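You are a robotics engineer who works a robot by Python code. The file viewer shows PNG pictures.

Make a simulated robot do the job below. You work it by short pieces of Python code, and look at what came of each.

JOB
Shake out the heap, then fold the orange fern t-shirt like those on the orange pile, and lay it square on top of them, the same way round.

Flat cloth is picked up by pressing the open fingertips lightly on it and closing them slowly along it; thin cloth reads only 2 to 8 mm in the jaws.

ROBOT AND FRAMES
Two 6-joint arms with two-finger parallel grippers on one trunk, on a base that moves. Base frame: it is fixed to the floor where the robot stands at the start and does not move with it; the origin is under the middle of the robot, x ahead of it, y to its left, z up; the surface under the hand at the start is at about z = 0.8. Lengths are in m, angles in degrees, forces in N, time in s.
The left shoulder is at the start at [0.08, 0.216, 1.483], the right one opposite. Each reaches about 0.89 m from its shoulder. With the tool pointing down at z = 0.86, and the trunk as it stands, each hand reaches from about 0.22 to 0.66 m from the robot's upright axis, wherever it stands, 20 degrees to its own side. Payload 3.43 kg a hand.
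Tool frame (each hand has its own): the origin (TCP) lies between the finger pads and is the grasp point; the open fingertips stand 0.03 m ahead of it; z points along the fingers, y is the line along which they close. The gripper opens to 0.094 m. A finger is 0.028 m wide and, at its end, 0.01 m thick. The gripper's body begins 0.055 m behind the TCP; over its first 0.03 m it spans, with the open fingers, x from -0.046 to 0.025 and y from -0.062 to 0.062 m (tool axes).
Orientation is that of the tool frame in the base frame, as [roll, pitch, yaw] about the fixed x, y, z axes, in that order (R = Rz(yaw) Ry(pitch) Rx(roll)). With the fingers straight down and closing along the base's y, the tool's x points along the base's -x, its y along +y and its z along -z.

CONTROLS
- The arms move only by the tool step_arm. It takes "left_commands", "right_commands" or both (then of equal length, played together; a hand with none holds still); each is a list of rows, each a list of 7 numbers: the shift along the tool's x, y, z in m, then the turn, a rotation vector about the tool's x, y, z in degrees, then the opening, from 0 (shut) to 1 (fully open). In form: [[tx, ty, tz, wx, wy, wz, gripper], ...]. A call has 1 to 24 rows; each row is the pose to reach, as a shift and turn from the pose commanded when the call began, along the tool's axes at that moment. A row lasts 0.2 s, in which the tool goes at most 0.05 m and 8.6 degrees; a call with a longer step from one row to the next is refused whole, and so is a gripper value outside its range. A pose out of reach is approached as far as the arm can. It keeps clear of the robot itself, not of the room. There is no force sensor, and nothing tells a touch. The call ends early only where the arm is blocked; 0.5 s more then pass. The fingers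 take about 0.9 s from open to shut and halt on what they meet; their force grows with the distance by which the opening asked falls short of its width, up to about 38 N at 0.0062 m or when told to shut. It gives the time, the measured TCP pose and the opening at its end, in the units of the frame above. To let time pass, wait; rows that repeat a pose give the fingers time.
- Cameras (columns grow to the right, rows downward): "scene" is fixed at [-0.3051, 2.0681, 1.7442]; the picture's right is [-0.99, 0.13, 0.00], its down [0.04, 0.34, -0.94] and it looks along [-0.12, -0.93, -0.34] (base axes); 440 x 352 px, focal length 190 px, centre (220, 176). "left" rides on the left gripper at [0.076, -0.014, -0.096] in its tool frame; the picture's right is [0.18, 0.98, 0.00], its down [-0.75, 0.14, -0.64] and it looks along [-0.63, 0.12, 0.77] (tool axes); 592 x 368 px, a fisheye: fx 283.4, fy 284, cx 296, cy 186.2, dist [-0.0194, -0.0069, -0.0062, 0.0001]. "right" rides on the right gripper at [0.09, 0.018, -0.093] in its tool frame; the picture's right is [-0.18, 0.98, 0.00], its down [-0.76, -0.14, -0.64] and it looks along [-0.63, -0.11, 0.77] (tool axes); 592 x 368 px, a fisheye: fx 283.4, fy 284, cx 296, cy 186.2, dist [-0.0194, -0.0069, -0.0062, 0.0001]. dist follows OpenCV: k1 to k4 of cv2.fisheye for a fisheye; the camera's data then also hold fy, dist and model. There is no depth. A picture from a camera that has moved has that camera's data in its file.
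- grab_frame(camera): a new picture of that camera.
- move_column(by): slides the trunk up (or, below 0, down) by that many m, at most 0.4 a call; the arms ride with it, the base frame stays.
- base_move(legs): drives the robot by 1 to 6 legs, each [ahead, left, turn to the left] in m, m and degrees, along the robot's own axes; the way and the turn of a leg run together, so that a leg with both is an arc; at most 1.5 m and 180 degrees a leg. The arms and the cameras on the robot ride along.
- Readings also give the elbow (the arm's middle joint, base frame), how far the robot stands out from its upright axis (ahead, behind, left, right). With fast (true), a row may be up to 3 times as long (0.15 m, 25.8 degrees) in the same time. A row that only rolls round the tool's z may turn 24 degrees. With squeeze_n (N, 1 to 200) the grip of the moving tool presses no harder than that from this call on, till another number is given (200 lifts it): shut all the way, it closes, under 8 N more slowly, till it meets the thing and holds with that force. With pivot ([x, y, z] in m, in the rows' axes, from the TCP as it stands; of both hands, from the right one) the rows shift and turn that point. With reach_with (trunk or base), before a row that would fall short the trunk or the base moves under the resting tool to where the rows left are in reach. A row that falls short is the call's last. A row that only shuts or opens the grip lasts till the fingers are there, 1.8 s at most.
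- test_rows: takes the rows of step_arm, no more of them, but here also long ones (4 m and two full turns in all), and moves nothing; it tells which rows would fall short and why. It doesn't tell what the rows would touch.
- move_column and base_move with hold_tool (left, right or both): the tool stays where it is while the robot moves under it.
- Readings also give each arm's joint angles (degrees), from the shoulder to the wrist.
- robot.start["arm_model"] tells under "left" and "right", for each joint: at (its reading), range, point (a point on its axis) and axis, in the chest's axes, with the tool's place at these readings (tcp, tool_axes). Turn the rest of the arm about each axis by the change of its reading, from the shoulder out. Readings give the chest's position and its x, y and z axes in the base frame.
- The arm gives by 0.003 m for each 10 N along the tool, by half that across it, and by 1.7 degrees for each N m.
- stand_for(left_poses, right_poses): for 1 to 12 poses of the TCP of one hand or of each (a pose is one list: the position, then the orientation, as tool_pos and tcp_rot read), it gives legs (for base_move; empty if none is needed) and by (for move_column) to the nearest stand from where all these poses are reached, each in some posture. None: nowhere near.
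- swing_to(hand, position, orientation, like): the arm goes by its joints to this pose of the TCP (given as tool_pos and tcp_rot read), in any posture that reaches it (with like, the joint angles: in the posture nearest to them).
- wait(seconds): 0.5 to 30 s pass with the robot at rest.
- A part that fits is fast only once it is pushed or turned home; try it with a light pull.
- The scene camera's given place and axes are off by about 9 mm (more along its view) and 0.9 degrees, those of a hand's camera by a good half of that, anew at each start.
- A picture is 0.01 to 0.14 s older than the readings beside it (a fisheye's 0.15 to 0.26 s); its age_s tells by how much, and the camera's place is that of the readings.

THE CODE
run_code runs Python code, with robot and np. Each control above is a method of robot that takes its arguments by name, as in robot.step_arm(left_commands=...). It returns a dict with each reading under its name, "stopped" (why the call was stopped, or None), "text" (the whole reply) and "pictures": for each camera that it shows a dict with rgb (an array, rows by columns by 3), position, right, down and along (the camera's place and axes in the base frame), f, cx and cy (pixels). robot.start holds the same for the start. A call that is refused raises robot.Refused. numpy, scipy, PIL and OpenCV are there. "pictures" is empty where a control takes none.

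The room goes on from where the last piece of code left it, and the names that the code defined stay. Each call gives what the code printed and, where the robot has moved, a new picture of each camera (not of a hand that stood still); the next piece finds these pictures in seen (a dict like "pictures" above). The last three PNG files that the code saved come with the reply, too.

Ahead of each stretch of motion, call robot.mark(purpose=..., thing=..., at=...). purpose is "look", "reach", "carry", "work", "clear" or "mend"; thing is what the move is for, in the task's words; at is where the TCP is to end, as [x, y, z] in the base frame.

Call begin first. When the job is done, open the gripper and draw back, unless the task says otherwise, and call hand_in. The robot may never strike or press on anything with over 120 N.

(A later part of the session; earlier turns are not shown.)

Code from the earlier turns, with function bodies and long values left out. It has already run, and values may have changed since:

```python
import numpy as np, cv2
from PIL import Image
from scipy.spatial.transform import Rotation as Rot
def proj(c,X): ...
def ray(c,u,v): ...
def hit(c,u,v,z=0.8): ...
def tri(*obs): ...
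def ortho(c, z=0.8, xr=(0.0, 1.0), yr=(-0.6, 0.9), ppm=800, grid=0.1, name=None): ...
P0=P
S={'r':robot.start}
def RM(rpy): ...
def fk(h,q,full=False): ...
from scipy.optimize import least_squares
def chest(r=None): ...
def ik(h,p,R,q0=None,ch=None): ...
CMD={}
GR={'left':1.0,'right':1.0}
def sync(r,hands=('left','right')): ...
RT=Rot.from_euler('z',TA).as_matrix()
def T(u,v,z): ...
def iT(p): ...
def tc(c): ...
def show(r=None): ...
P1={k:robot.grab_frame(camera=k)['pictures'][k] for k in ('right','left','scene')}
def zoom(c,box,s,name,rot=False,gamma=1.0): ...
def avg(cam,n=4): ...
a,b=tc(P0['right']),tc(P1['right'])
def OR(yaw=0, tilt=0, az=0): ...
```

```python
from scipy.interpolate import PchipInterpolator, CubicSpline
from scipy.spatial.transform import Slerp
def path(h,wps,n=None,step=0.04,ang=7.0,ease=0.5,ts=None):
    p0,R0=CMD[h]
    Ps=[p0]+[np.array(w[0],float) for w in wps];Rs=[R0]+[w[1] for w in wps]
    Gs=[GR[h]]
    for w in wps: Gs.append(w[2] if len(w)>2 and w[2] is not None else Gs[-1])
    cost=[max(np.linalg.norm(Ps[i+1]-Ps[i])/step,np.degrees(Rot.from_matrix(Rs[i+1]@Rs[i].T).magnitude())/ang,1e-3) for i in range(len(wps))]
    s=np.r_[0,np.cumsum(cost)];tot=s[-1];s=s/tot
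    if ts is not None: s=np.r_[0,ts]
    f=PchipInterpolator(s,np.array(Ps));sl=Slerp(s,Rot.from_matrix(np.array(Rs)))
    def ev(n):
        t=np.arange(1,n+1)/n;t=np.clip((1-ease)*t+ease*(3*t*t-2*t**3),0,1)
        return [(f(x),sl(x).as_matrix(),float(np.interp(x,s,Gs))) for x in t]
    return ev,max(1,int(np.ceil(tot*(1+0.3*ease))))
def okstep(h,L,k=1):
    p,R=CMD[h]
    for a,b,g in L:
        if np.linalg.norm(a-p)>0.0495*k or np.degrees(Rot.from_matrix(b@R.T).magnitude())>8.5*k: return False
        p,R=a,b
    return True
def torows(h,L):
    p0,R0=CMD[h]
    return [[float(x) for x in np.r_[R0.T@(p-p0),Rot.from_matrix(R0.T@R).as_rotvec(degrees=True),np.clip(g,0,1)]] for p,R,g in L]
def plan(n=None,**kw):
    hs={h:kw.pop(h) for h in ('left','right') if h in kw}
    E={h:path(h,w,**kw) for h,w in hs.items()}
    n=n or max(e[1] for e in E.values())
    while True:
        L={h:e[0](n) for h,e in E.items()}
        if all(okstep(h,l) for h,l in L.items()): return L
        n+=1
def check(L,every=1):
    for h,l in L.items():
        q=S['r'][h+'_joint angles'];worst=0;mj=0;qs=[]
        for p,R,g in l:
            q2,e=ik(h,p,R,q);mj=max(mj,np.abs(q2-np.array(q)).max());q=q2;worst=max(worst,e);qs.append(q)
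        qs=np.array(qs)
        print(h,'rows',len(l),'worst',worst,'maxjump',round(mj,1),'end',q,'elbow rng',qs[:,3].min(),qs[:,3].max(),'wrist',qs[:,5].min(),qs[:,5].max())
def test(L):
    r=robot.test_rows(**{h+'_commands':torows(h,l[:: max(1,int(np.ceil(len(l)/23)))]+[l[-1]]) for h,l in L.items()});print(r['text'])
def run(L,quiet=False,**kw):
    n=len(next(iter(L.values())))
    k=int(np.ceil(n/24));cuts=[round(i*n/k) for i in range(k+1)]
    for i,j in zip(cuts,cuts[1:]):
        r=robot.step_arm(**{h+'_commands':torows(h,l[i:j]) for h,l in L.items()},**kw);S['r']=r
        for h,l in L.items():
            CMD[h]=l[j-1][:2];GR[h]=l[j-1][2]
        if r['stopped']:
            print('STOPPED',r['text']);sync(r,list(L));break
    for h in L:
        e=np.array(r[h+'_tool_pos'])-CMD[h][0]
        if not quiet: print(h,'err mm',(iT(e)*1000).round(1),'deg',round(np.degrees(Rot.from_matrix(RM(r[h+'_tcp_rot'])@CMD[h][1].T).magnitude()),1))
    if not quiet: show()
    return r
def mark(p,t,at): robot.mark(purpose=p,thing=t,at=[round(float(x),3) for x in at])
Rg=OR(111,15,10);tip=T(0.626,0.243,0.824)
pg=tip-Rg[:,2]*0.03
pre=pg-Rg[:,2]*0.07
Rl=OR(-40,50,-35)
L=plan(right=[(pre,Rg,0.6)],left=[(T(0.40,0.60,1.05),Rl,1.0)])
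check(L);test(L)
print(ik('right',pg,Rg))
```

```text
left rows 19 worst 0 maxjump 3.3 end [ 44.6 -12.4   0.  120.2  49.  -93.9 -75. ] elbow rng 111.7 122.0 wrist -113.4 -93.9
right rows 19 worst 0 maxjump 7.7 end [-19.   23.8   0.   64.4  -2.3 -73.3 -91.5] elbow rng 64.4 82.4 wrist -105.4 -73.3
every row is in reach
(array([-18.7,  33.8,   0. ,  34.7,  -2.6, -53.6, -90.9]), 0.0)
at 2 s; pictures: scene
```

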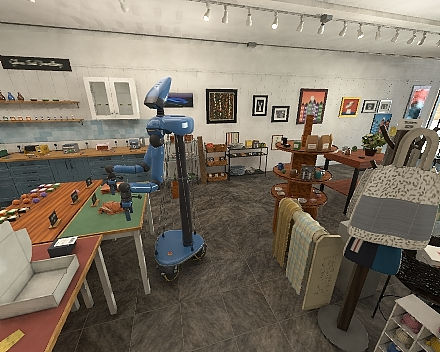

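```python
mark('reach','the heap (hem corner of the t-shirt)',pg)
r=run(plan(right=[(pre,Rg,0.6)]))
c=r['pictures'].get('right');print(r['pictures'].keys())
def dots(c,pts,name,s=2):
    im=np.array(Image.fromarray(c['rgb']).resize((c['rgb'].shape[1]*s,c['rgb'].shape[0]*s),Image.BICUBIC))
    for i,p in enumerate(pts):
        u,v=proj(c,p);cv2.circle(im,(int((u+.5)*s),int((v+.5)*s)),4,(0,255,255),1);cv2.putText(im,str(i),(int(u*s)+6,int(v*s)),0,0.5,(0,255,255),1)
    Image.fromarray(im).save(name)
c=avg('right');P2=c
t0=tip+np.array([0,0,0.016])
dots(c,[T(0.643,0.227,0.841),t0+Rg[:,1]*0.028,t0-Rg[:,1]*0.028],'a.png')
```

```text
right err mm [ 0.2 -2.9  0. ] deg 0.2
t 7.7 stopped None base [-0.0404, 0.2751, 8.5] chest z 1.4824
left T [0.3166 0.7679 1.0116] rot [-180.0, 0.0, -171.4] w 0.094 q [48.9, 3.1, 0.0, 110.7, 0.0, -113.7, -48.8]
right T [0.6008 0.2356 0.9206] rot [-165.3, -2.7, -61.1] w 0.0568 q [-19.0, 23.7, 0.0, 64.6, -2.3, -73.5, -91.3]
dict_keys([])
at 8 s; pictures: scene, right, left, a.png
```

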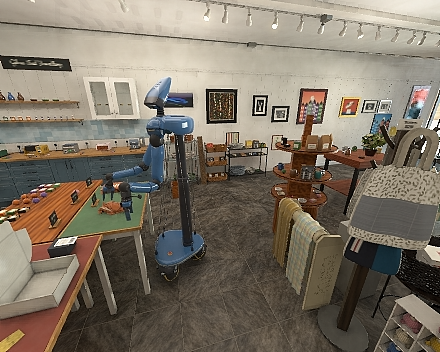

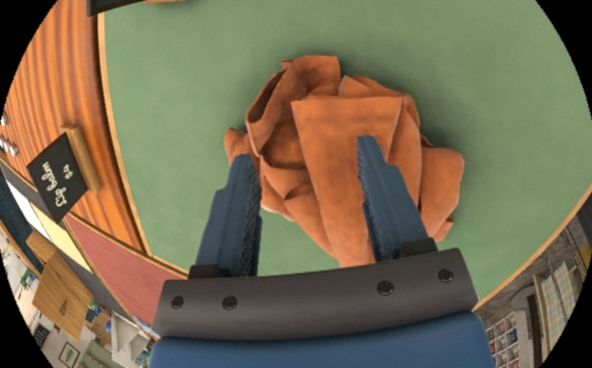

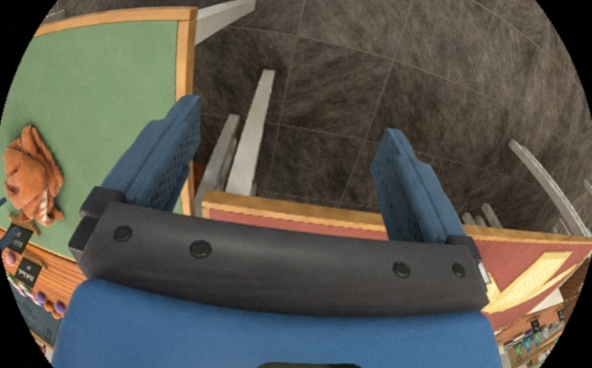

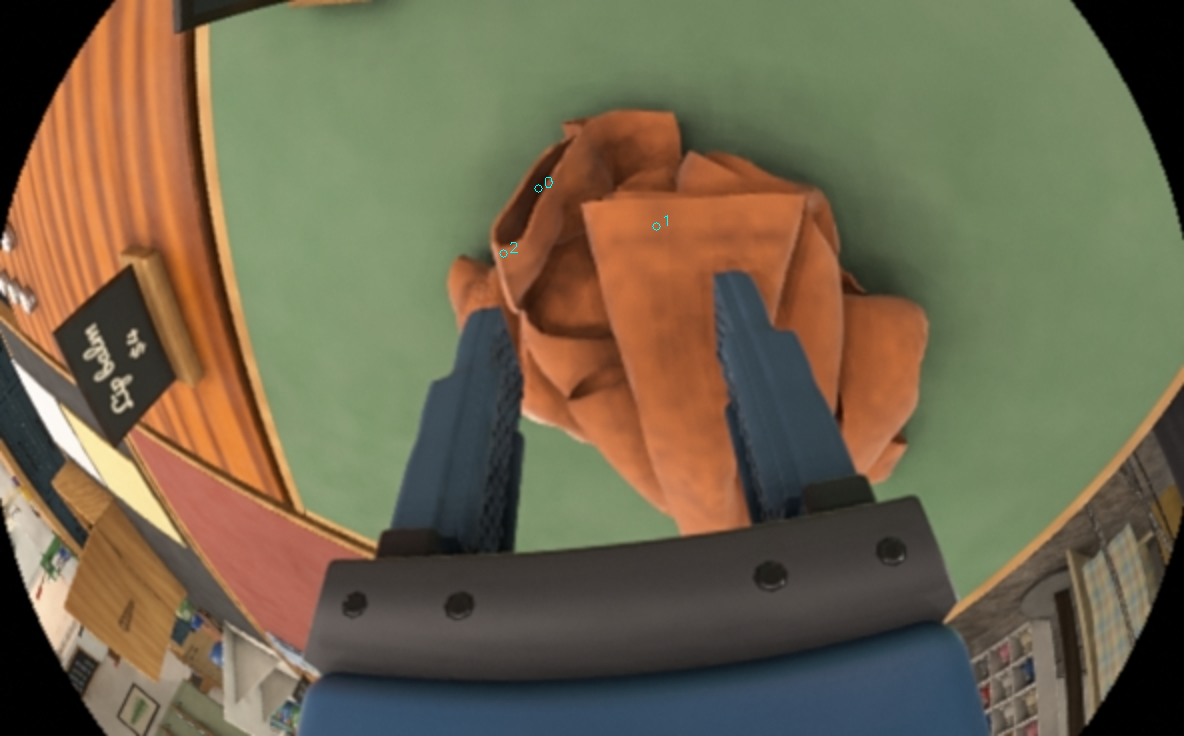

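```python
sync(S['r'])
a,b,c=tc(P0['right']),tc(P1['right']),tc(P2)
print('A',tri((a,530.5,129.5),(b,263,188),(c,291.3,102)),tri((b,263,188),(c,291.3,102)),tri((a,530.5,129.5),(c,291.3,102)))
print('B',tri((a,521,86),(b,231,144),(c,402,97)),tri((b,231,144),(c,402,97)))
print('C',tri((a,541,149),(b,280,212),(c,246,120)))
ortho(c,0.85,(0.52,0.72),(0.16,0.36),4500,0.02,'a.png');
```

```text
A (array([0.63374367, 0.22581764, 0.84688032]), [0.0073, 0.0044, 0.0084]) (array([0.628614  , 0.22807848, 0.850326  ]), [0.0051, 0.0051]) (array([0.62591205, 0.21395755, 0.86089626]), [0.0061, 0.0061])
B (array([0.56784185, 0.20245669, 0.84451033]), [0.0073, 0.0074, 0.0097]) (array([0.56381373, 0.20525382, 0.84761983]), [0.0075, 0.0075])
C (array([0.66020018, 0.24142187, 0.86153647]), [0.0069, 0.0055, 0.0094])
at 8 s; pictures: a.png
```

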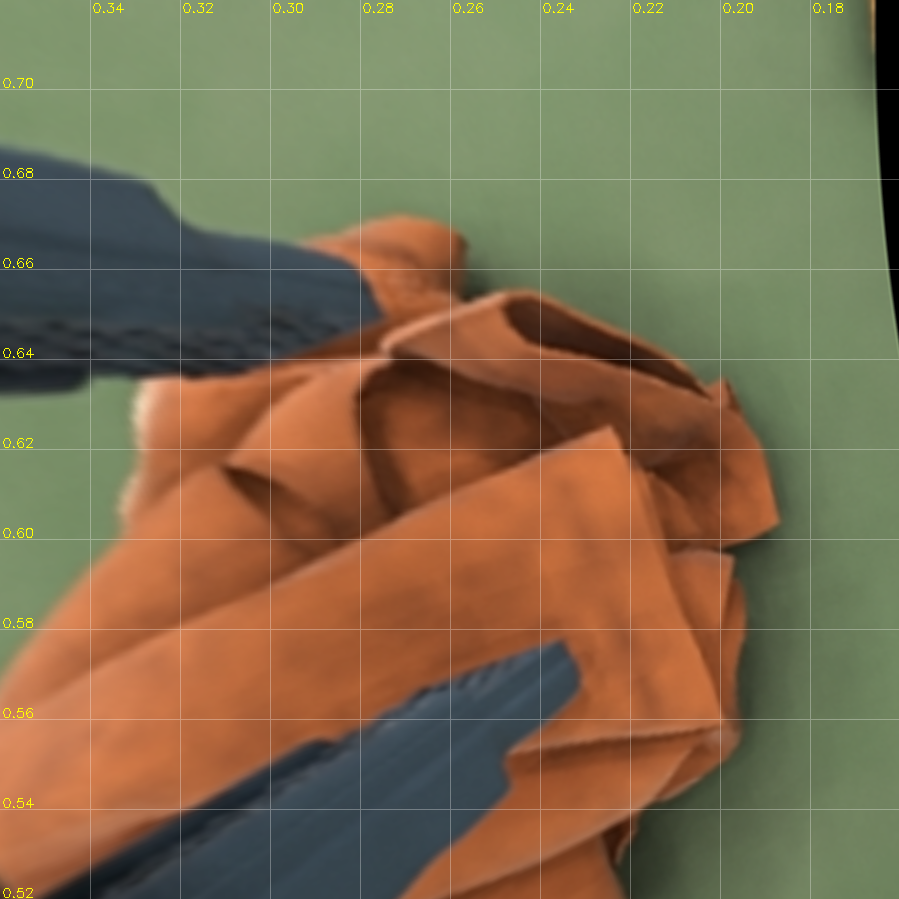

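```python
def camtool(c,r,h):
    p=np.array(r[h+'_tool_pos']);R=RM(r[h+'_tcp_rot']);d=dict(c)
    d['position']=R.T@(c['position']-p)
    for k in ('right','down','along'): d[k]=R.T@c[k]
    return d
def fing(c,w,box,s=5):
    im=zoom(c,box,s,None,gamma=0.6)
    for sg in (-1,1):
        for x in (-0.014,0,0.014):
            for y in (0,0.01):
                for z in (0.03,):
                    u,v=proj(c,[x,sg*(w/2+y),z]);cv2.circle(im,(int((u-box[0]+.5)*s),int((v-box[1]+.5)*s)),3,(255,0,0) if y==0 else (255,255,0),-1)
    return im
cr0=camtool(P0['right'],robot.start,'right');cl0=camtool(P0['left'],robot.start,'left');cr2=camtool(P2,S['r'],'right')
print(cr0['position'],cl0['position'],cr2['position'])
Image.fromarray(fing(cr0,0.094,(170,120,450,260),4)).save('a.png')
Image.fromarray(fing(cl0,0.094,(150,80,430,220),4)).save('b.png')
Image.fromarray(fing(cr2,0.0568,(170,110,450,250),4)).save('c.png')
```

```text
[ 0.08913711  0.0175613  -0.09357359] [ 0.0762 -0.0142 -0.0958] [ 0.0855786   0.01616012 -0.09714913]
at 8 s; pictures: a.png, b.png, c.png
```

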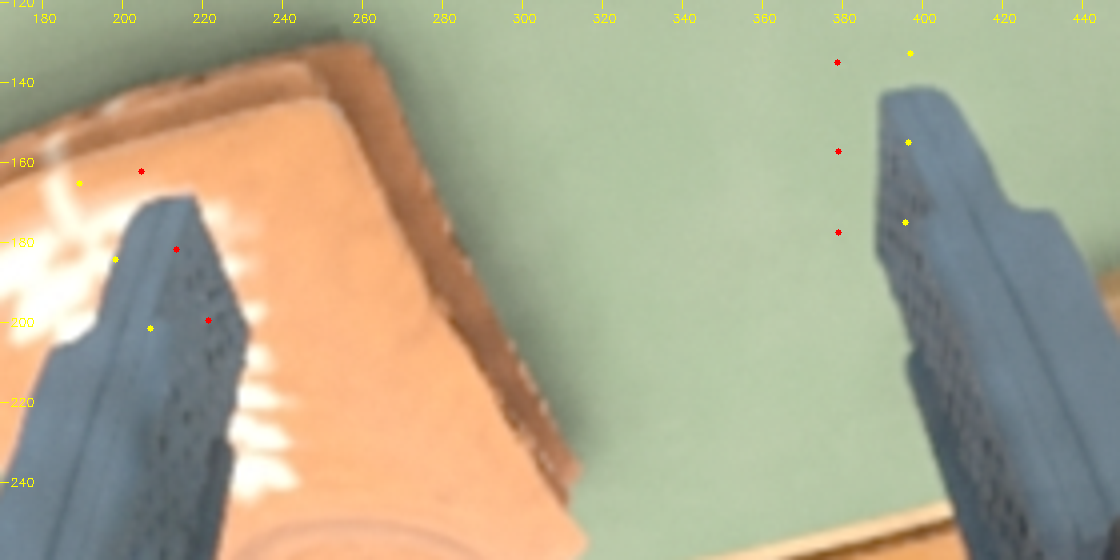

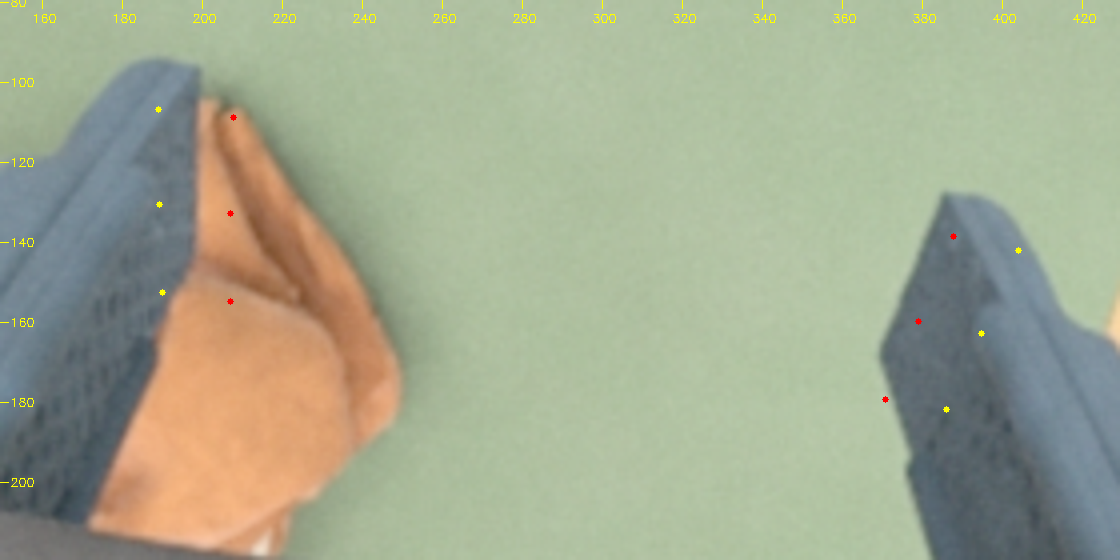

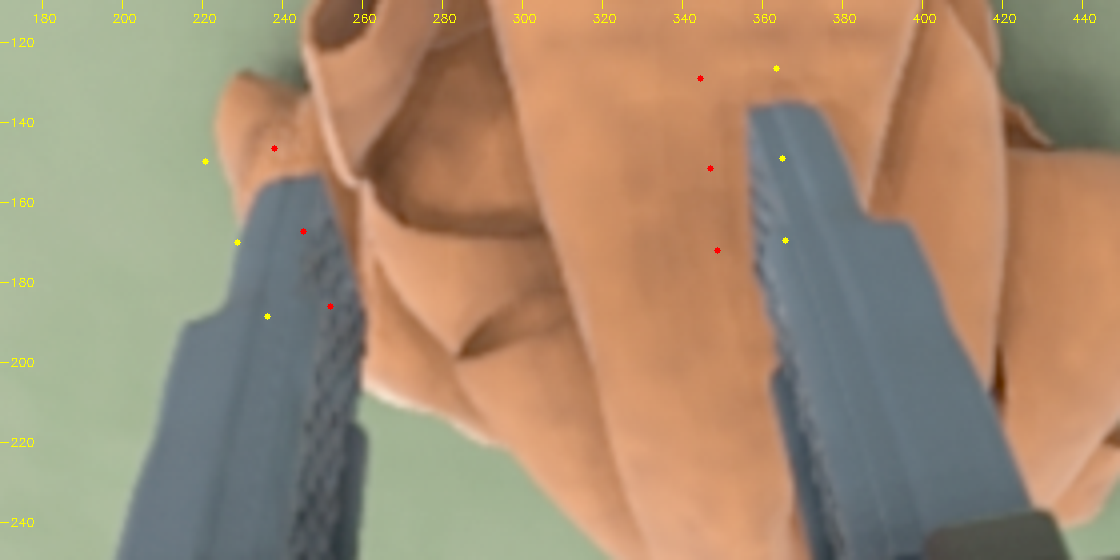

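```python
rr=robot.grab_frame(camera='right');print([k for k in rr.keys()]);print(rr['text'])
if 'right_tool_pos' in rr:
    print(camtool(rr['pictures']['right'],rr,'right')['position'])
```

```text
['stopped', 'text', 'taken', 'pictures']
taken
at 8 s; pictures: none, as the robot has not moved
```

```python
cl=robot.grab_frame(camera='left')['pictures']['left']
for nm,c,r,h in (('L now',cl,S['r'],'left'),('L0',P0['left'],robot.start,'left'),('R now',rr['pictures']['right'],S['r'],'right'),('R0',P0['right'],robot.start,'right')):
    d=camtool(c,r,h);print(nm,d['position'].round(4),d['along'].round(4),d['right'].round(4))
print(S['r']['text'])
```

```text
L now [ 0.0761 -0.0144 -0.0956] [-0.6301  0.1172  0.7676] [ 1.821e-01  9.833e-01 -7.000e-04]
L0 [ 0.0762 -0.0142 -0.0958] [-0.6302  0.1179  0.7674] [ 1.829e-01  9.831e-01 -7.000e-04]
R now [ 0.0856  0.0162 -0.0971] [-0.6299 -0.116   0.768 ] [-0.183   0.9831 -0.0017]
R0 [ 0.0891  0.0176 -0.0936] [-0.6282 -0.1146  0.7696] [-1.801e-01  9.836e-01 -7.000e-04]
time: 7.7
left_tool_pos: [0.201, 0.8059, 1.0116]
left_tcp_rot: [-180.0, 0.0, -171.4]
left_grip_width: 0.094
left_joint angles: [48.9, 3.1, 0.0, 110.7, 0.0, -113.7, -48.8]
left_elbow: [0.036, 0.548, 1.123]
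right_tool_pos: [0.5599, 0.3208, 0.9206]
right_tcp_rot: [-165.3, -2.7, -61.1]
right_grip_width: 0.0568
right_joint angles: [-19.0, 23.7, 0.0, 64.6, -2.3, -73.5, -91.3]
right_elbow: [0.229, 0.157, 1.166]
right joints allow a turn about the tool's z of: [260.0, -80.0]
trunk travel left (down, up): [-0.814, 0.026]
robot x, y, heading: [-0.0404, 0.2751, 8.5]
stands out: [0.65, 0.36, 0.55, 0.35]
chest position: [-0.0409, 0.2758, 1.4824]
chest axes: [[0.9889, 0.1487, -0.0002], [-0.1487, 0.9889, -0.0001], [0.0002, 0.0001, 1.0]]
at 8 s; pictures: none, as the robot has not moved
```

```python
COR={'right':np.zeros(6),'left':np.zeros(6)}
def fix(c,x):
    d=dict(c);B=np.array([c['right'],c['down'],c['along']]).T
    d['position']=c['position']+B@x[:3];B=B@Rot.from_rotvec(x[3:]).as_matrix()
    d['right'],d['down'],d['along']=B.T;return d
FR=[(cr0,[0.014,-0.047,0.03],(218,168)),(cr0,[-0.014,-0.047,0.03],(232,203)),(cr0,[0.014,0.047,0.03],(389.5,142)),(cr0,[-0.014,0.047,0.03],(388.5,182.5)),
    (cr2,[0.014,-0.0284,0.03],(250,153)),(cr2,[0.014,0.0284,0.03],(356.5,136))]
FL=[(cl0,[0.014,-0.047,0.03],(199.5,96)),(cl0,[-0.014,-0.047,0.03],(198,141)),(cl0,[0.014,0.047,0.03],(385.5,127.5)),(cl0,[-0.014,0.047,0.03],(369.5,168))]
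a,b,c=P0['right'],P1['right'],P2
MV=[[(a,'right',530.5,129.5),(b,'right',263,188),(c,'right',291.3,102)],[(a,'right',521,86),(b,'right',231,144),(c,'right',402,97)],[(a,'right',541,149),(b,'right',280,212),(c,'right',246,120)],
 [(a,'right',530.7,239.7),(c,'right',65.7,132.7)],[(a,'right',560.7,222.2),(c,'right',87.2,188.7)],[(a,'right',575.7,248.2),(c,'right',58.7,222.2)],[(a,'right',543.7,268.7),(c,'right',26.2,163.7)]]
def calib():
    def f(x):
        X={'right':x[:6],'left':x[6:12]};res=[]
        for h,F in (('right',FR),('left',FL)):
            for cc,p,uv in F: res+=list((proj(fix(cc,X[h]),p)-uv)/1.5)
            res+=list(X[h][:3]/0.005)+list(X[h][3:]/np.radians(0.6))
        for ob in MV:
            o=[(fix(cc,X[h]),u,v) for cc,h,u,v in ob];p=tri(*o)[0]
            for cc,u,v in o: res+=list((proj(cc,p)-(u,v))/1.0)
        return np.array(res)
    s=least_squares(f,np.zeros(12),x_scale=0.005,loss='soft_l1');COR['right']=s.x[:6];COR['left']=s.x[6:12]
    print(s.fun.round(1))
    for h in COR: print(h,(COR[h][:3]*1000).round(1),np.degrees(COR[h][3:]).round(2))
calib()
def C(c,h): return tc(fix(c,COR[h])) if h in COR else tc(c)
for ob in MV[:3]: print(tri(*[(C(cc,h),u,v) for cc,h,u,v in ob]))
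```

```text
[ 0.2 -0.3  1.   0.9  0.5  0.2  0.2  0.4  1.3 -0.5  0.6  0.1 -1.8 -0.3
 -0.5  0.8  1.2 -0.3 -0.  -0.6  0.7  1.5  0.1 -0.9 -0.7  0.7  0.5  1.
  1.1 -0.5  0.2 -0.2  0.1 -0.6  0.1  0.5 -0.1 -0.6  0.2 -0.9 -2.2 -0.6
 -4.2  1.1 -0.  -0.4 -0.6 -0.5 -1.7  0.7  0.   0.2  0.3 -0.1  0.   0.3
  0.4 -0.1  0.1 -0.  -0.  -0.2  0.3  0.3  0.4 -0.8]
right [-9.1 -1.7 -2.7] [ 0.46  0.72 -0.18]
left [2.7 4.9 5.6] [-0.27  0.1  -0.11]
(array([0.63363432, 0.22471549, 0.84397223]), [0.0008, 0.0007, 0.0004])
(array([0.56655117, 0.20100196, 0.83993674]), [0.0011, 0.0026, 0.0029])
(array([0.65986253, 0.24011996, 0.85994309]), [0.0005, 0.0009, 0.0013])
at 8 s; pictures: none, as the robot has not moved
```

```python
Rg=OR(113,8,10);tip=T(0.610,0.237,0.827);pg=tip-Rg[:,2]*0.03
print(ik('right',pg,Rg))
L=plan(right=[(pg-Rg[:,2]*0.035,Rg,0.5),(pg,Rg,0.5)],step=0.02);check(L)
def grip(L,h,g,n):
    p,R,g0=L[h][-1] if L.get(h) else (*CMD[h],GR[h])
    L.setdefault(h,[]);L[h]+= [(p,R,g0+(g-g0)*(i+1)/n) for i in range(n)];return L
grip(L,'right',0,5)
r=run(L)
c=avg('right',2);zoom(c,(150,40,450,280),4,'a.png');
```

```text
(array([-18.5,  36.3,   0. ,  31.8,  -1.4, -60.2, -93.7]), 0.0)
right rows 4 worst 0 maxjump 10.2 end [-18.5  36.3   0.   31.8  -1.4 -60.2 -93.7] elbow rng 31.8 58.4 wrist -73.0 -60.2
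right err mm [0.3 0.1 0.2] deg 0.4
t 15.9 stopped None base [-0.0404, 0.2751, 8.5] chest z 1.4824
left T [0.3166 0.7678 1.0116] rot [-180.0, 0.0, -171.4] w 0.094 q [48.9, 3.1, 0.0, 110.7, 0.0, -113.7, -48.8]
right T [0.6062 0.2364 0.8569] rot [-172.0, -1.6, -58.5] w 0.0076 q [-18.4, 36.0, 0.0, 32.4, -1.1, -60.3, -94.2]
at 16 s; pictures: scene, right, a.png
```

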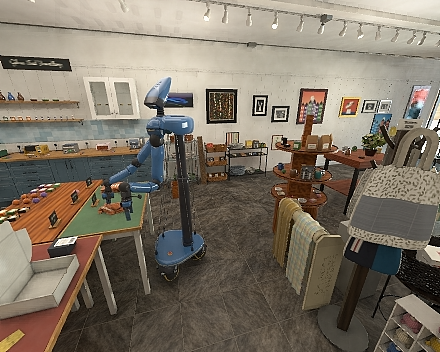

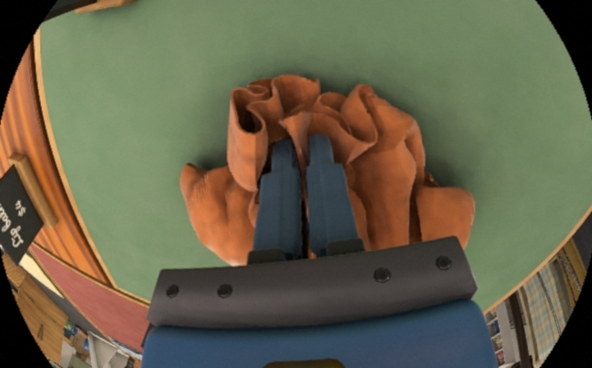

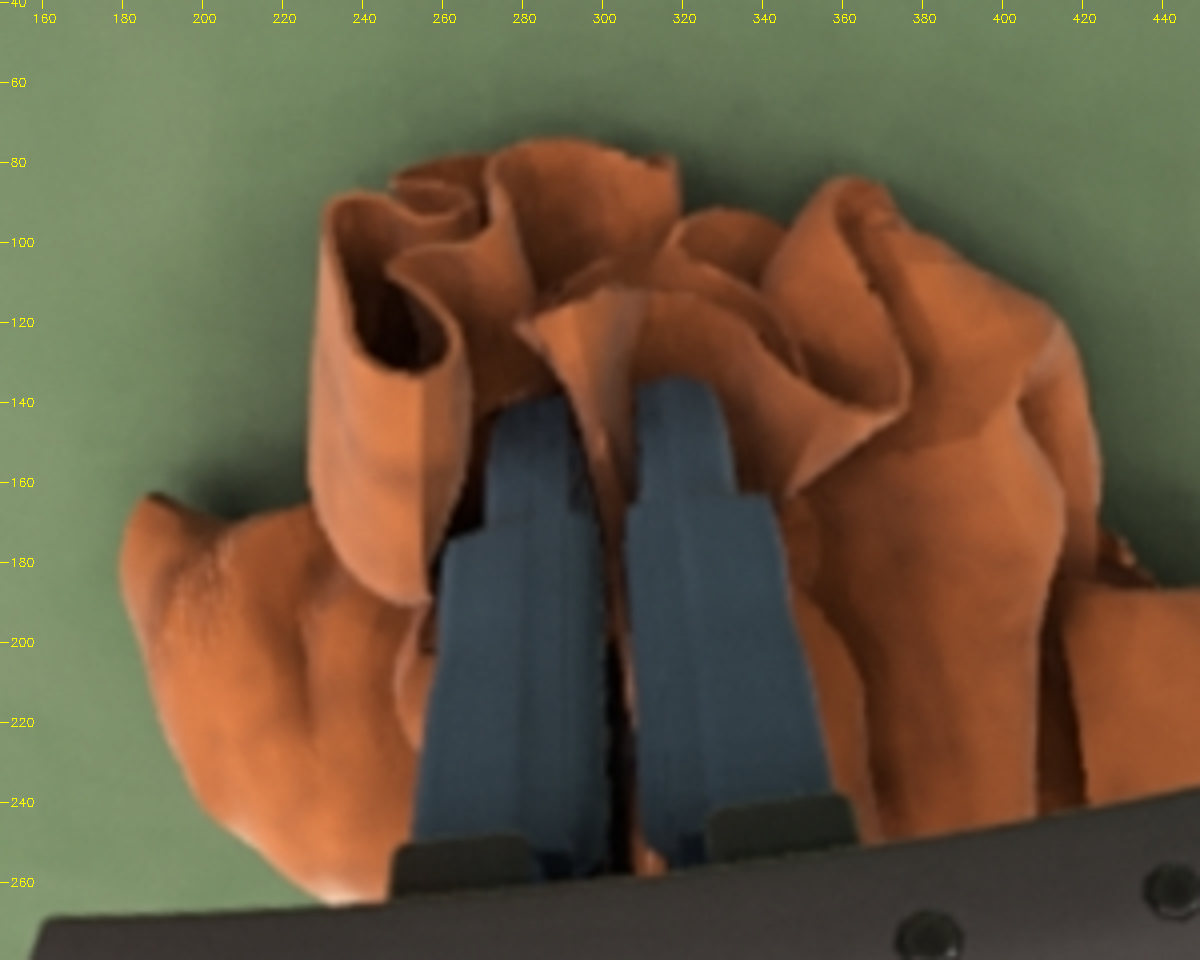

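```python
ph=T(0.55,0.27,1.46);Rh=OR(110,78,20)
Ll=[(T(0.34,0.58,1.15),OR(-115,78,-25),0.7)]
L=plan(right=[(T(0.59,0.25,1.0),OR(112,22,14),0),(ph,Rh,0)],left=Ll);check(L)
mark('work','shake out the heap: lift the t-shirt by its hem corner',ph)
r=run(L)
```

```text
left rows 22 worst 0 maxjump 8.6 end [  64.8  -26.4    0.   132.2   78.4  -93.2 -164.4] elbow rng 113.0 137.7 wrist -112.4 -79.9
right rows 22 worst 0 maxjump 10.5 end [-26.   32.2   0.  138.2  -6.  -92.5 -89. ] elbow rng 42.9 138.2 wrist -92.5 -65.2
left err mm [-16.7 136.2 -99.3] deg 94.4
right err mm [  34.   -16.2 -404.1] deg 49.4
t 18.8 stopped None base [-0.0404, 0.2751, 8.5] chest z 1.4824
left T [0.3233 0.7162 1.0507] rot [161.6, 17.1, 159.1] w 0.085 q [49.8, -13.1, 0.0, 130.9, 12.5, -95.9, -72.8]
right T [0.584  0.2538 1.0559] rot [-151.3, -2.7, -60.5] w 0.0073 q [-21.6, 15.7, 0.0, 97.7, -2.7, -84.7, -90.5]
at 19 s; pictures: scene, right, left
```

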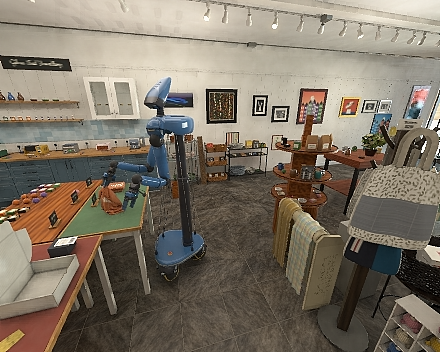

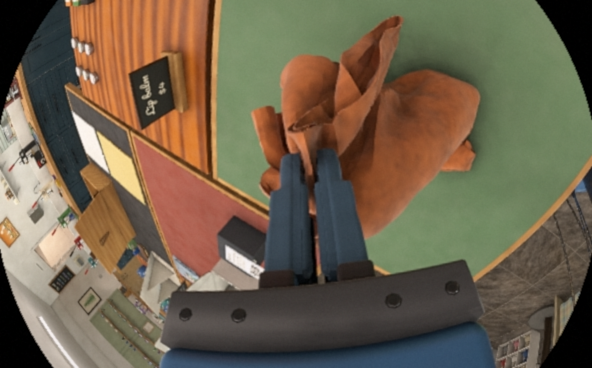

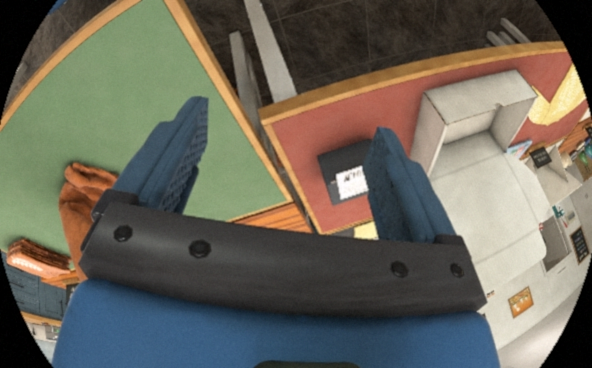

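```python
print(r['text'])
```

```text
time: 18.8
left_tool_pos: [0.2152, 0.7557, 1.0507]
left_tcp_rot: [161.6, 17.1, 159.1]
left_grip_width: 0.085
left_joint angles: [49.8, -13.1, 0.0, 130.9, 12.5, -95.9, -72.8]
left_elbow: [-0.018, 0.462, 1.121]
left hand out of reach, approached as far as the arm can: row 8 (row 8: the arm would meet the robot's body; short by 0.012 m and 7.0 degrees)
right_tool_pos: [0.5407, 0.3364, 1.0559]
right_tcp_rot: [-151.3, -2.7, -60.5]
right_grip_width: 0.0073
right_joint angles: [-21.6, 15.7, 0.0, 97.7, -2.7, -84.7, -90.5]
right_elbow: [0.186, 0.142, 1.144]
left joints allow a turn about the tool's z of: [100.0, -240.0]
right joints allow a turn about the tool's z of: [260.0, -80.0]
trunk travel left (down, up): [-0.814, 0.026]
robot x, y, heading: [-0.0404, 0.2751, 8.5]
stands out: [0.61, 0.36, 0.49, 0.35]
chest position: [-0.0407, 0.2759, 1.4824]
chest axes: [[0.9889, 0.1487, -0.0004], [-0.1487, 0.9889, -0.0001], [0.0003, 0.0001, 1.0]]
at 19 s; pictures: none, as the robot has not moved
```

```python
def chunks(L):
    n=len(next(iter(L.values())));k=int(np.ceil(n/24));cuts=[round(i*n/k) for i in range(k+1)];return list(zip(cuts,cuts[1:]))
def test(L,verbose=True):
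    sub={}
    for h,l in L.items():
        idx=np.unique(np.round(np.linspace(0,len(l)-1,min(24,len(l)))).astype(int));sub[h+'_commands']=torows(h,[l[i] for i in idx])
    t=robot.test_rows(**sub)['text'];ok='every row is in reach' in t and 'short' not in t
    if verbose or not ok: print(t)
    return ok
def run(L,quiet=False,force=False,**kw):
    if not force and not test(L,False): raise RuntimeError('not in reach')
    for i,j in chunks(L):
        r=robot.step_arm(**{h+'_commands':torows(h,l[i:j]) for h,l in L.items()},**kw);S['r']=r
        for h,l in L.items():
            CMD[h]=l[j-1][:2];GR[h]=l[j-1][2]
        if r['stopped'] or 'out of reach' in r['text']:
            print('STOPPED',r['text']);sync(r,list(L));raise RuntimeError('stopped')
    for h in L:
        e=np.array(r[h+'_tool_pos'])-CMD[h][0]
        if not quiet: print(h,'err mm',(iT(e)*1000).round(1),'deg',round(np.degrees(Rot.from_matrix(RM(r[h+'_tcp_rot'])@CMD[h][1].T).magnitude()),1))
    if not quiet: show()
    return r
sync(r);GR['left']=0.9
for pl,Rl in ((T(0.48,0.62,1.17),OR(-115,72,-28)),(T(0.48,0.62,1.17),OR(-70,60,-35))):
    L=plan(right=[(ph,Rh,0)],left=[(pl,Rl,0.7)]);check(L);test(L)
```

```text
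left rows 16 worst 0 maxjump 6.0 end [  43.3   -3.2    0.   120.9   65.3  -82.9 -144.8] elbow rng 120.9 133.4 wrist -94.4 -80.3
right rows 16 worst 0 maxjump 4.0 end [-26.   32.2   0.  138.3  -6.  -92.5 -89. ] elbow rng 100.4 138.3 wrist -92.6 -85.2
left hand would fall short: row 1, 2, 3, 4, 5, 6, 7, 8, 9, 10, 11, 12, 13, 14, 15, 16 (row 1: the arm would meet the robot's body; short by 0.007 m and 3.0 degrees; another posture of the arm reaches the last pose; with reach_with the robot looks for a place from which the rows are in reach)
left rows 12 worst 0 maxjump 4.8 end [ 41.5   3.5   0.  121.   58.1 -96.8 -88.8] elbow rng 121.0 131.6 wrist -98.3 -96.3
right rows 12 worst 0 maxjump 5.3 end [-26.   32.2   0.  138.3  -6.  -92.5 -89. ] elbow rng 101.5 138.3 wrist -92.5 -85.4
every row is in reach
at 20 s; pictures: scene
```

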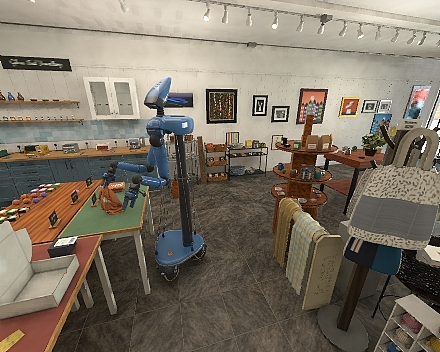

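```python
CT={'left':cl0,'right':cr0}
def pcam(h,p,R):
    d=dict(CT[h]);d['position']=p+R@CT[h]['position']
    for k in ('right','down','along'): d[k]=R@CT[h][k]
    return d
pts=np.array([T(0.55,0.27,z) for z in (0.85,1.0,1.15,1.3,1.46)])
for pl,Rl in ((T(0.48,0.62,1.17),OR(-70,60,-35)),(T(0.50,0.63,1.15),OR(-115,75,-35)),(T(0.52,0.63,1.15),OR(-125,85,-40))):
    c=pcam('left',pl,Rl);print(iT(c['position']),proj(c,pts).round().tolist())
    L=plan(right=[(T(0.575,0.26,1.18),OR(111,45,18),0),(ph,Rh,0)],left=[(T(0.42,0.71,1.08),Slerp([0,1],Rot.from_matrix([CMD['left'][1],Rl]))(0.3).as_matrix(),0.85),(pl,Rl,0.7)]);check(L);test(L)
```

```text
[0.4015 0.7141 1.1568] [[138.0, 35.0], [156.0, 105.0], [186.0, 189.0], [222.0, 271.0], [260.0, 342.0]]
left rows 12 worst 0 maxjump 5.1 end [ 41.5   3.5   0.  121.   58.1 -96.8 -88.8] elbow rng 119.0 129.3 wrist -96.8 -95.1
right rows 12 worst 0 maxjump 5.3 end [-26.   32.2   0.  138.3  -6.  -92.5 -89. ] elbow rng 101.5 138.3 wrist -92.5 -85.2
every row is in reach
[0.4601 0.7466 1.1485] [[136.0, 147.0], [200.0, 180.0], [276.0, 218.0], [354.0, 253.0], [423.0, 282.0]]
left rows 16 worst 0 maxjump 6.5 end [  43.7    2.     0.   109.4   72.   -85.5 -146.4] elbow rng 109.4 130.1 wrist -94.4 -79.7
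right rows 16 worst 0 maxjump 4.0 end [-26.   32.2   0.  138.3  -6.  -92.5 -89. ] elbow rng 100.4 138.3 wrist -92.5 -85.0
every row is in reach
[0.4935 0.7497 1.1376] [[116.0, 160.0], [185.0, 181.0], [268.0, 204.0], [350.0, 225.0], [422.0, 242.0]]
left rows 18 worst 0 maxjump 7.0 end [  43.     5.7    0.    98.5   83.4  -84.6 -160.1] elbow rng 98.5 130.3 wrist -94.2 -75.7
right rows 18 worst 0 maxjump 3.6 end [-26.   32.2   0.  138.3  -6.  -92.5 -89. ] elbow rng 100.1 138.3 wrist -92.5 -85.0
every row is in reach
at 20 s; pictures: scene
```

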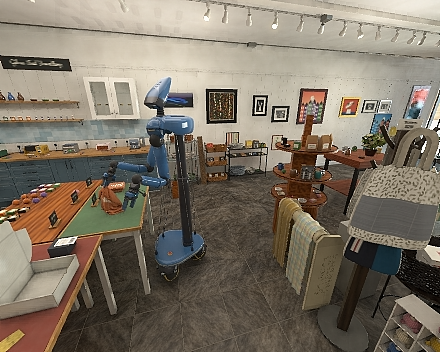

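```python
pl,Rl=T(0.47,0.60,1.14),OR(-135,80,-52)
c=pcam('left',pl,Rl);print(iT(c['position']),proj(c,pts).round().tolist())
L=plan(right=[(T(0.575,0.26,1.18),OR(111,45,18),0),(ph,Rh,0)],left=[(T(0.42,0.71,1.08),Slerp([0,1],Rot.from_matrix([CMD['left'][1],Rl]))(0.3).as_matrix(),0.85),(pl,Rl,0.7)]);check(L)
r=run(L)
```

```text
[0.4677 0.723  1.1336] [[150.0, 86.0], [222.0, 108.0], [307.0, 137.0], [390.0, 170.0], [459.0, 200.0]]
left rows 19 worst 0 maxjump 6.6 end [  44.6    3.7    0.   102.4   82.2  -99.2 -158.1] elbow rng 102.4 130.1 wrist -99.2 -85.2
right rows 19 worst 0 maxjump 3.4 end [-26.   32.2   0.  138.3  -6.  -92.5 -89. ] elbow rng 99.9 138.3 wrist -92.5 -85.0
left err mm [-1.3  0.3  0.7] deg 0.1
right err mm [-1.2  0.   0.3] deg 0.2
t 24.7 stopped None base [-0.0404, 0.2751, 8.5] chest z 1.4824
left T [0.4687 0.6003 1.1407] rot [100.0, 6.9, 47.7] w 0.066 q [44.8, 3.5, 0.0, 102.7, 82.3, -99.3, -158.0]
right T [0.5488 0.27   1.4603] rot [-101.9, -0.2, -61.7] w 0.0047 q [-26.2, 32.1, 0.0, 138.5, -6.4, -92.6, -89.2]
at 25 s; pictures: scene, right, left
```

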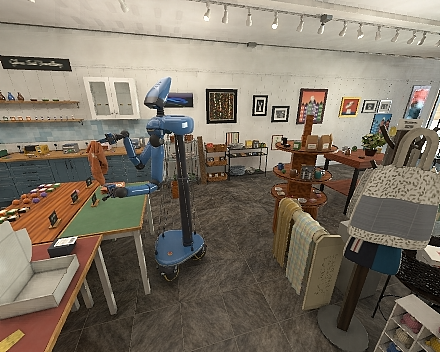

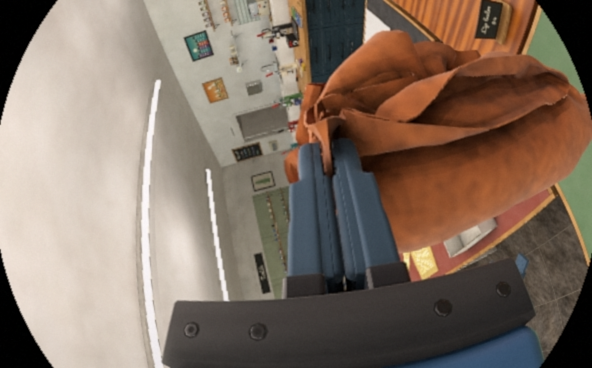

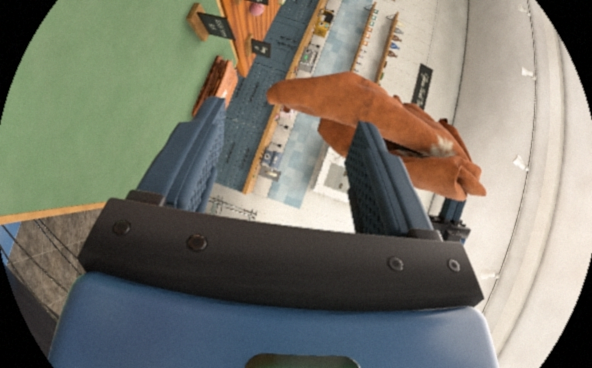

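```python
def pview(c,target,name=None,f=900,W=900,H=1000,gamma=0.8,up=(0,0,1)):
    # upright pinhole view toward target (same frame as c)
    al=np.array(target,float)-c['position'];al/=np.linalg.norm(al);ri=np.cross(al,up);ri/=np.linalg.norm(ri);dn=np.cross(al,ri)
    X,Y=np.meshgrid(np.arange(W)-W/2,np.arange(H)-H/2)
    D=c['position']+al+X[...,None]/f*ri+Y[...,None]/f*dn
    uv=proj(c,D).astype(np.float32);im=cv2.remap(c['rgb'],uv[...,0],uv[...,1],cv2.INTER_CUBIC)
    im=((im/255.)**gamma*255).astype(np.uint8)
    if name: Image.fromarray(im).save(name)
    return dict(rgb=im,position=c['position'],right=ri,down=dn,along=al,f=f,cx=W/2,cy=H/2)
def snap(n=3): return {k:C(avg(k,n),k) for k in ('left','right','scene')}
Q=snap()
vl=pview(Q['left'],(0.55,0.27,1.27),'a.png',f=1000)
vr=pview(Q['right'],(0.55,0.27,1.36),'b.png',f=400,W=1000,H=900)
vs=pview(Q['scene'],(0.55,0.27,1.25),'c.png',f=2600,W=800,H=900)
```

```text
at 25 s; pictures: a.png, b.png, c.png
```

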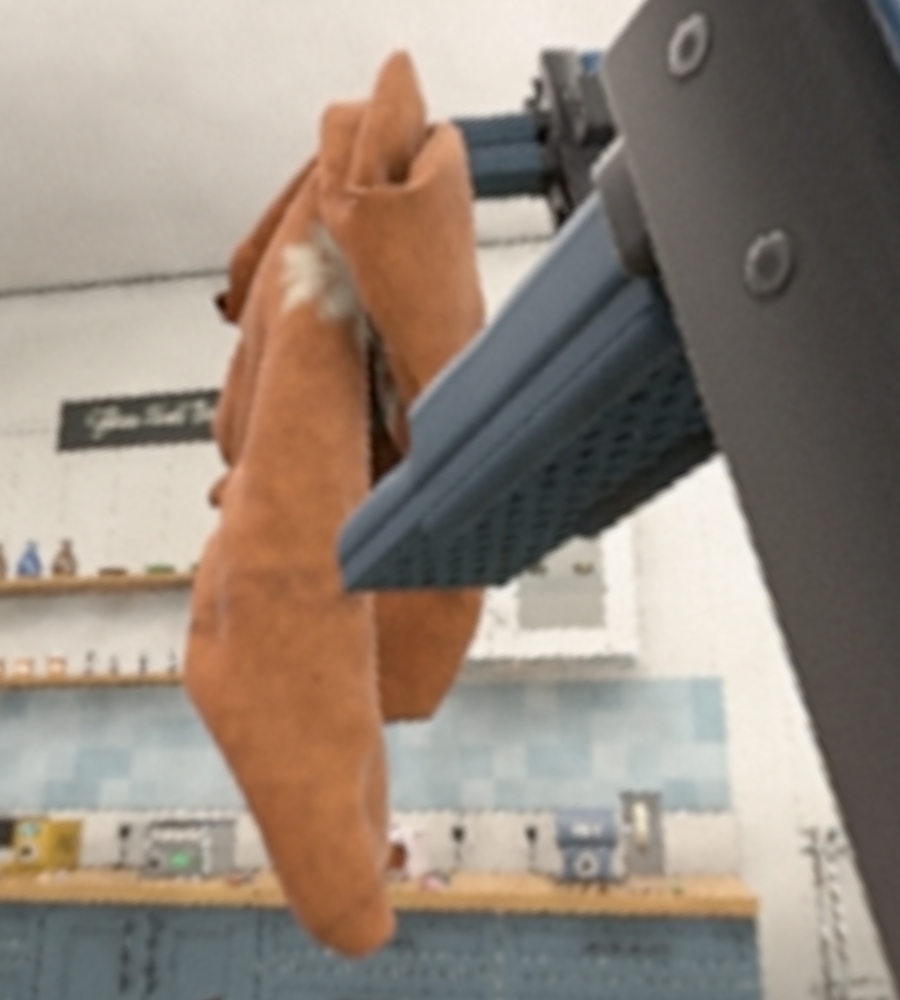

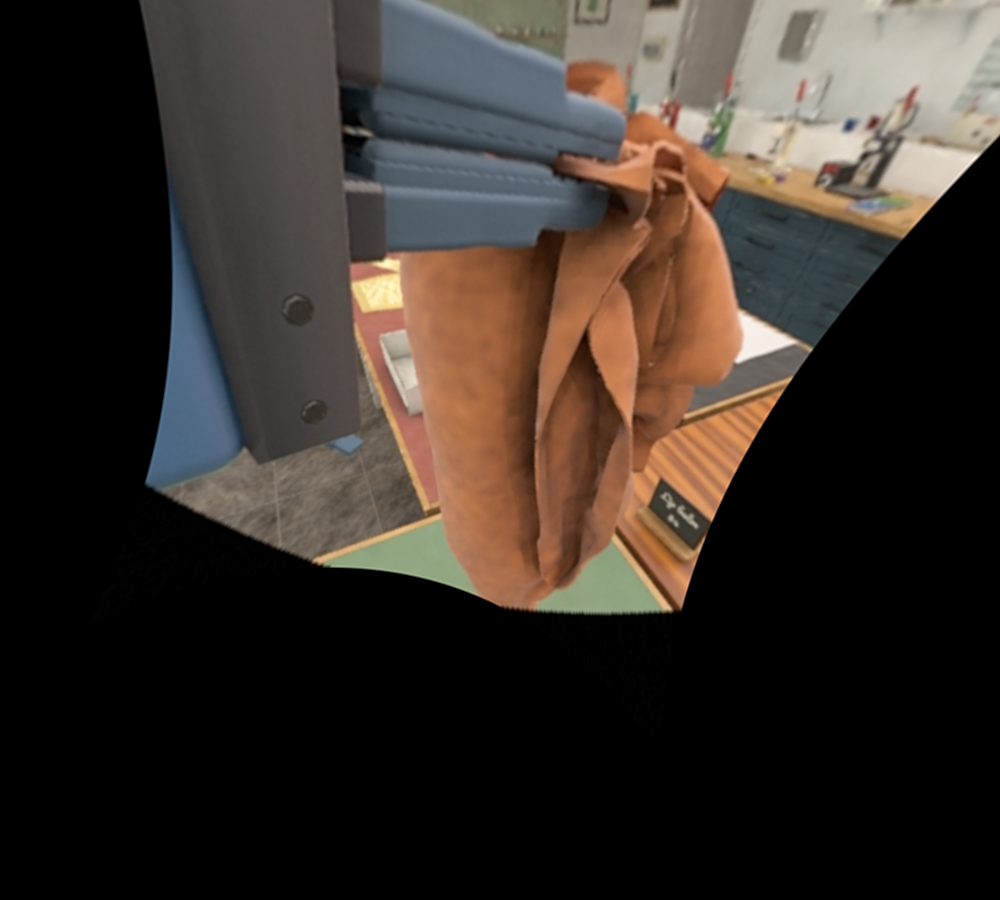

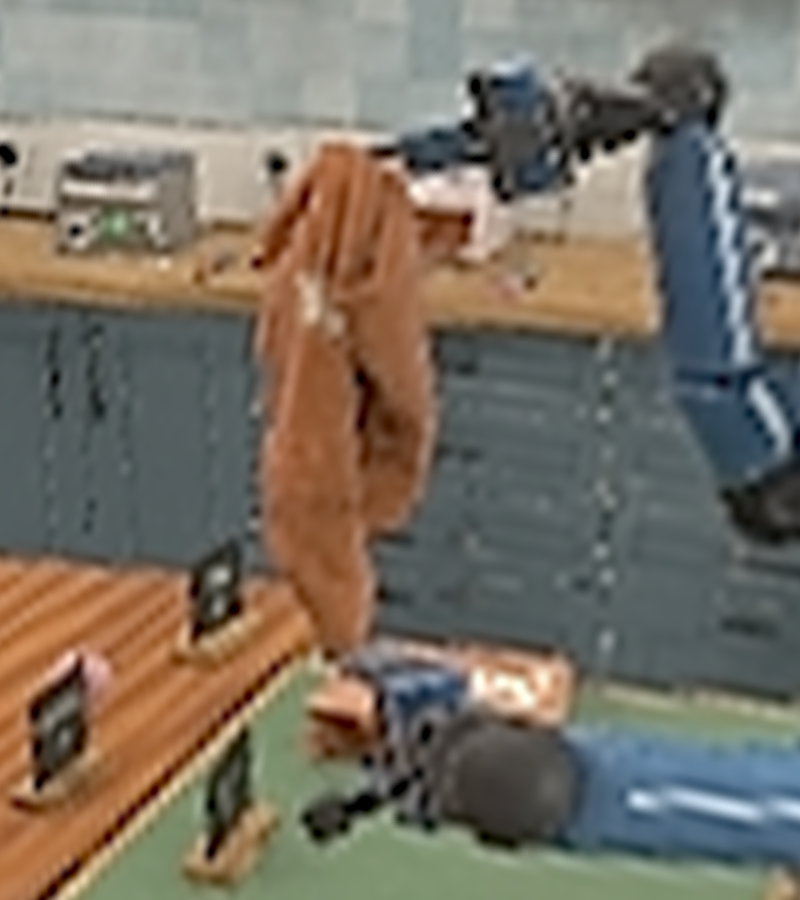

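```python
print('hem corner?',tri((vl,430,717),(vr,548,587)),tri((vl,385,720),(vr,548,587)),tri((vl,430,717),(vs,400,528)),tri((vr,548,587),(vs,385,530)))
print('lowest',tri((vl,355,955),(vs,340,660)))
print('sleeve C',tri((vl,225,320),(vr,715,205)),tri((vl,225,320),(vs,258,268)))
for z in (1.1,1.15,1.2,1.25): 
    p=hit(vr,548,587,z);print(z,p.round(3),proj(vl,p).round(),proj(vs,p).round())
print(vl['position'],vr['position'])
zoom(Q['right'],(290,20,592,260),4,'a.png',gamma=0.7)
zoom(Q['left'],(255,50,495,210),5,'b.png',gamma=0.7);
```

```text
hem corner? (array([0.57677543, 0.27027096, 1.17582859]), [0.0185, 0.0185]) (array([0.5877487 , 0.2748911 , 1.17107562]), [0.0093, 0.0093]) (array([0.56900105, 0.21436335, 1.17197436]), [0.0022, 0.0022]) (array([0.57666277, 0.26741071, 1.18950801]), [0.0143, 0.0143])
lowest (array([0.60592461, 0.23491279, 1.06435265]), [0.0042, 0.0042])
sleeve C (array([0.66765414, 0.28534329, 1.40312764]), [0.0318, 0.0318]) (array([0.67066256, 0.25971741, 1.38055629]), [0.0047, 0.0047])
1.1 [0.62  0.305 1.1  ] [267. 885.] [300. 644.]
1.15 [0.604 0.286 1.15 ] [322. 760.] [327. 577.]
1.2 [0.588 0.268 1.2  ] [371. 650.] [353. 509.]
1.25 [0.572 0.249 1.25 ] [414. 552.] [380. 441.]
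[0.46231029 0.71991685 1.13906446] [0.49961656 0.1639031  1.48161229]
at 25 s; pictures: a.png, b.png
```

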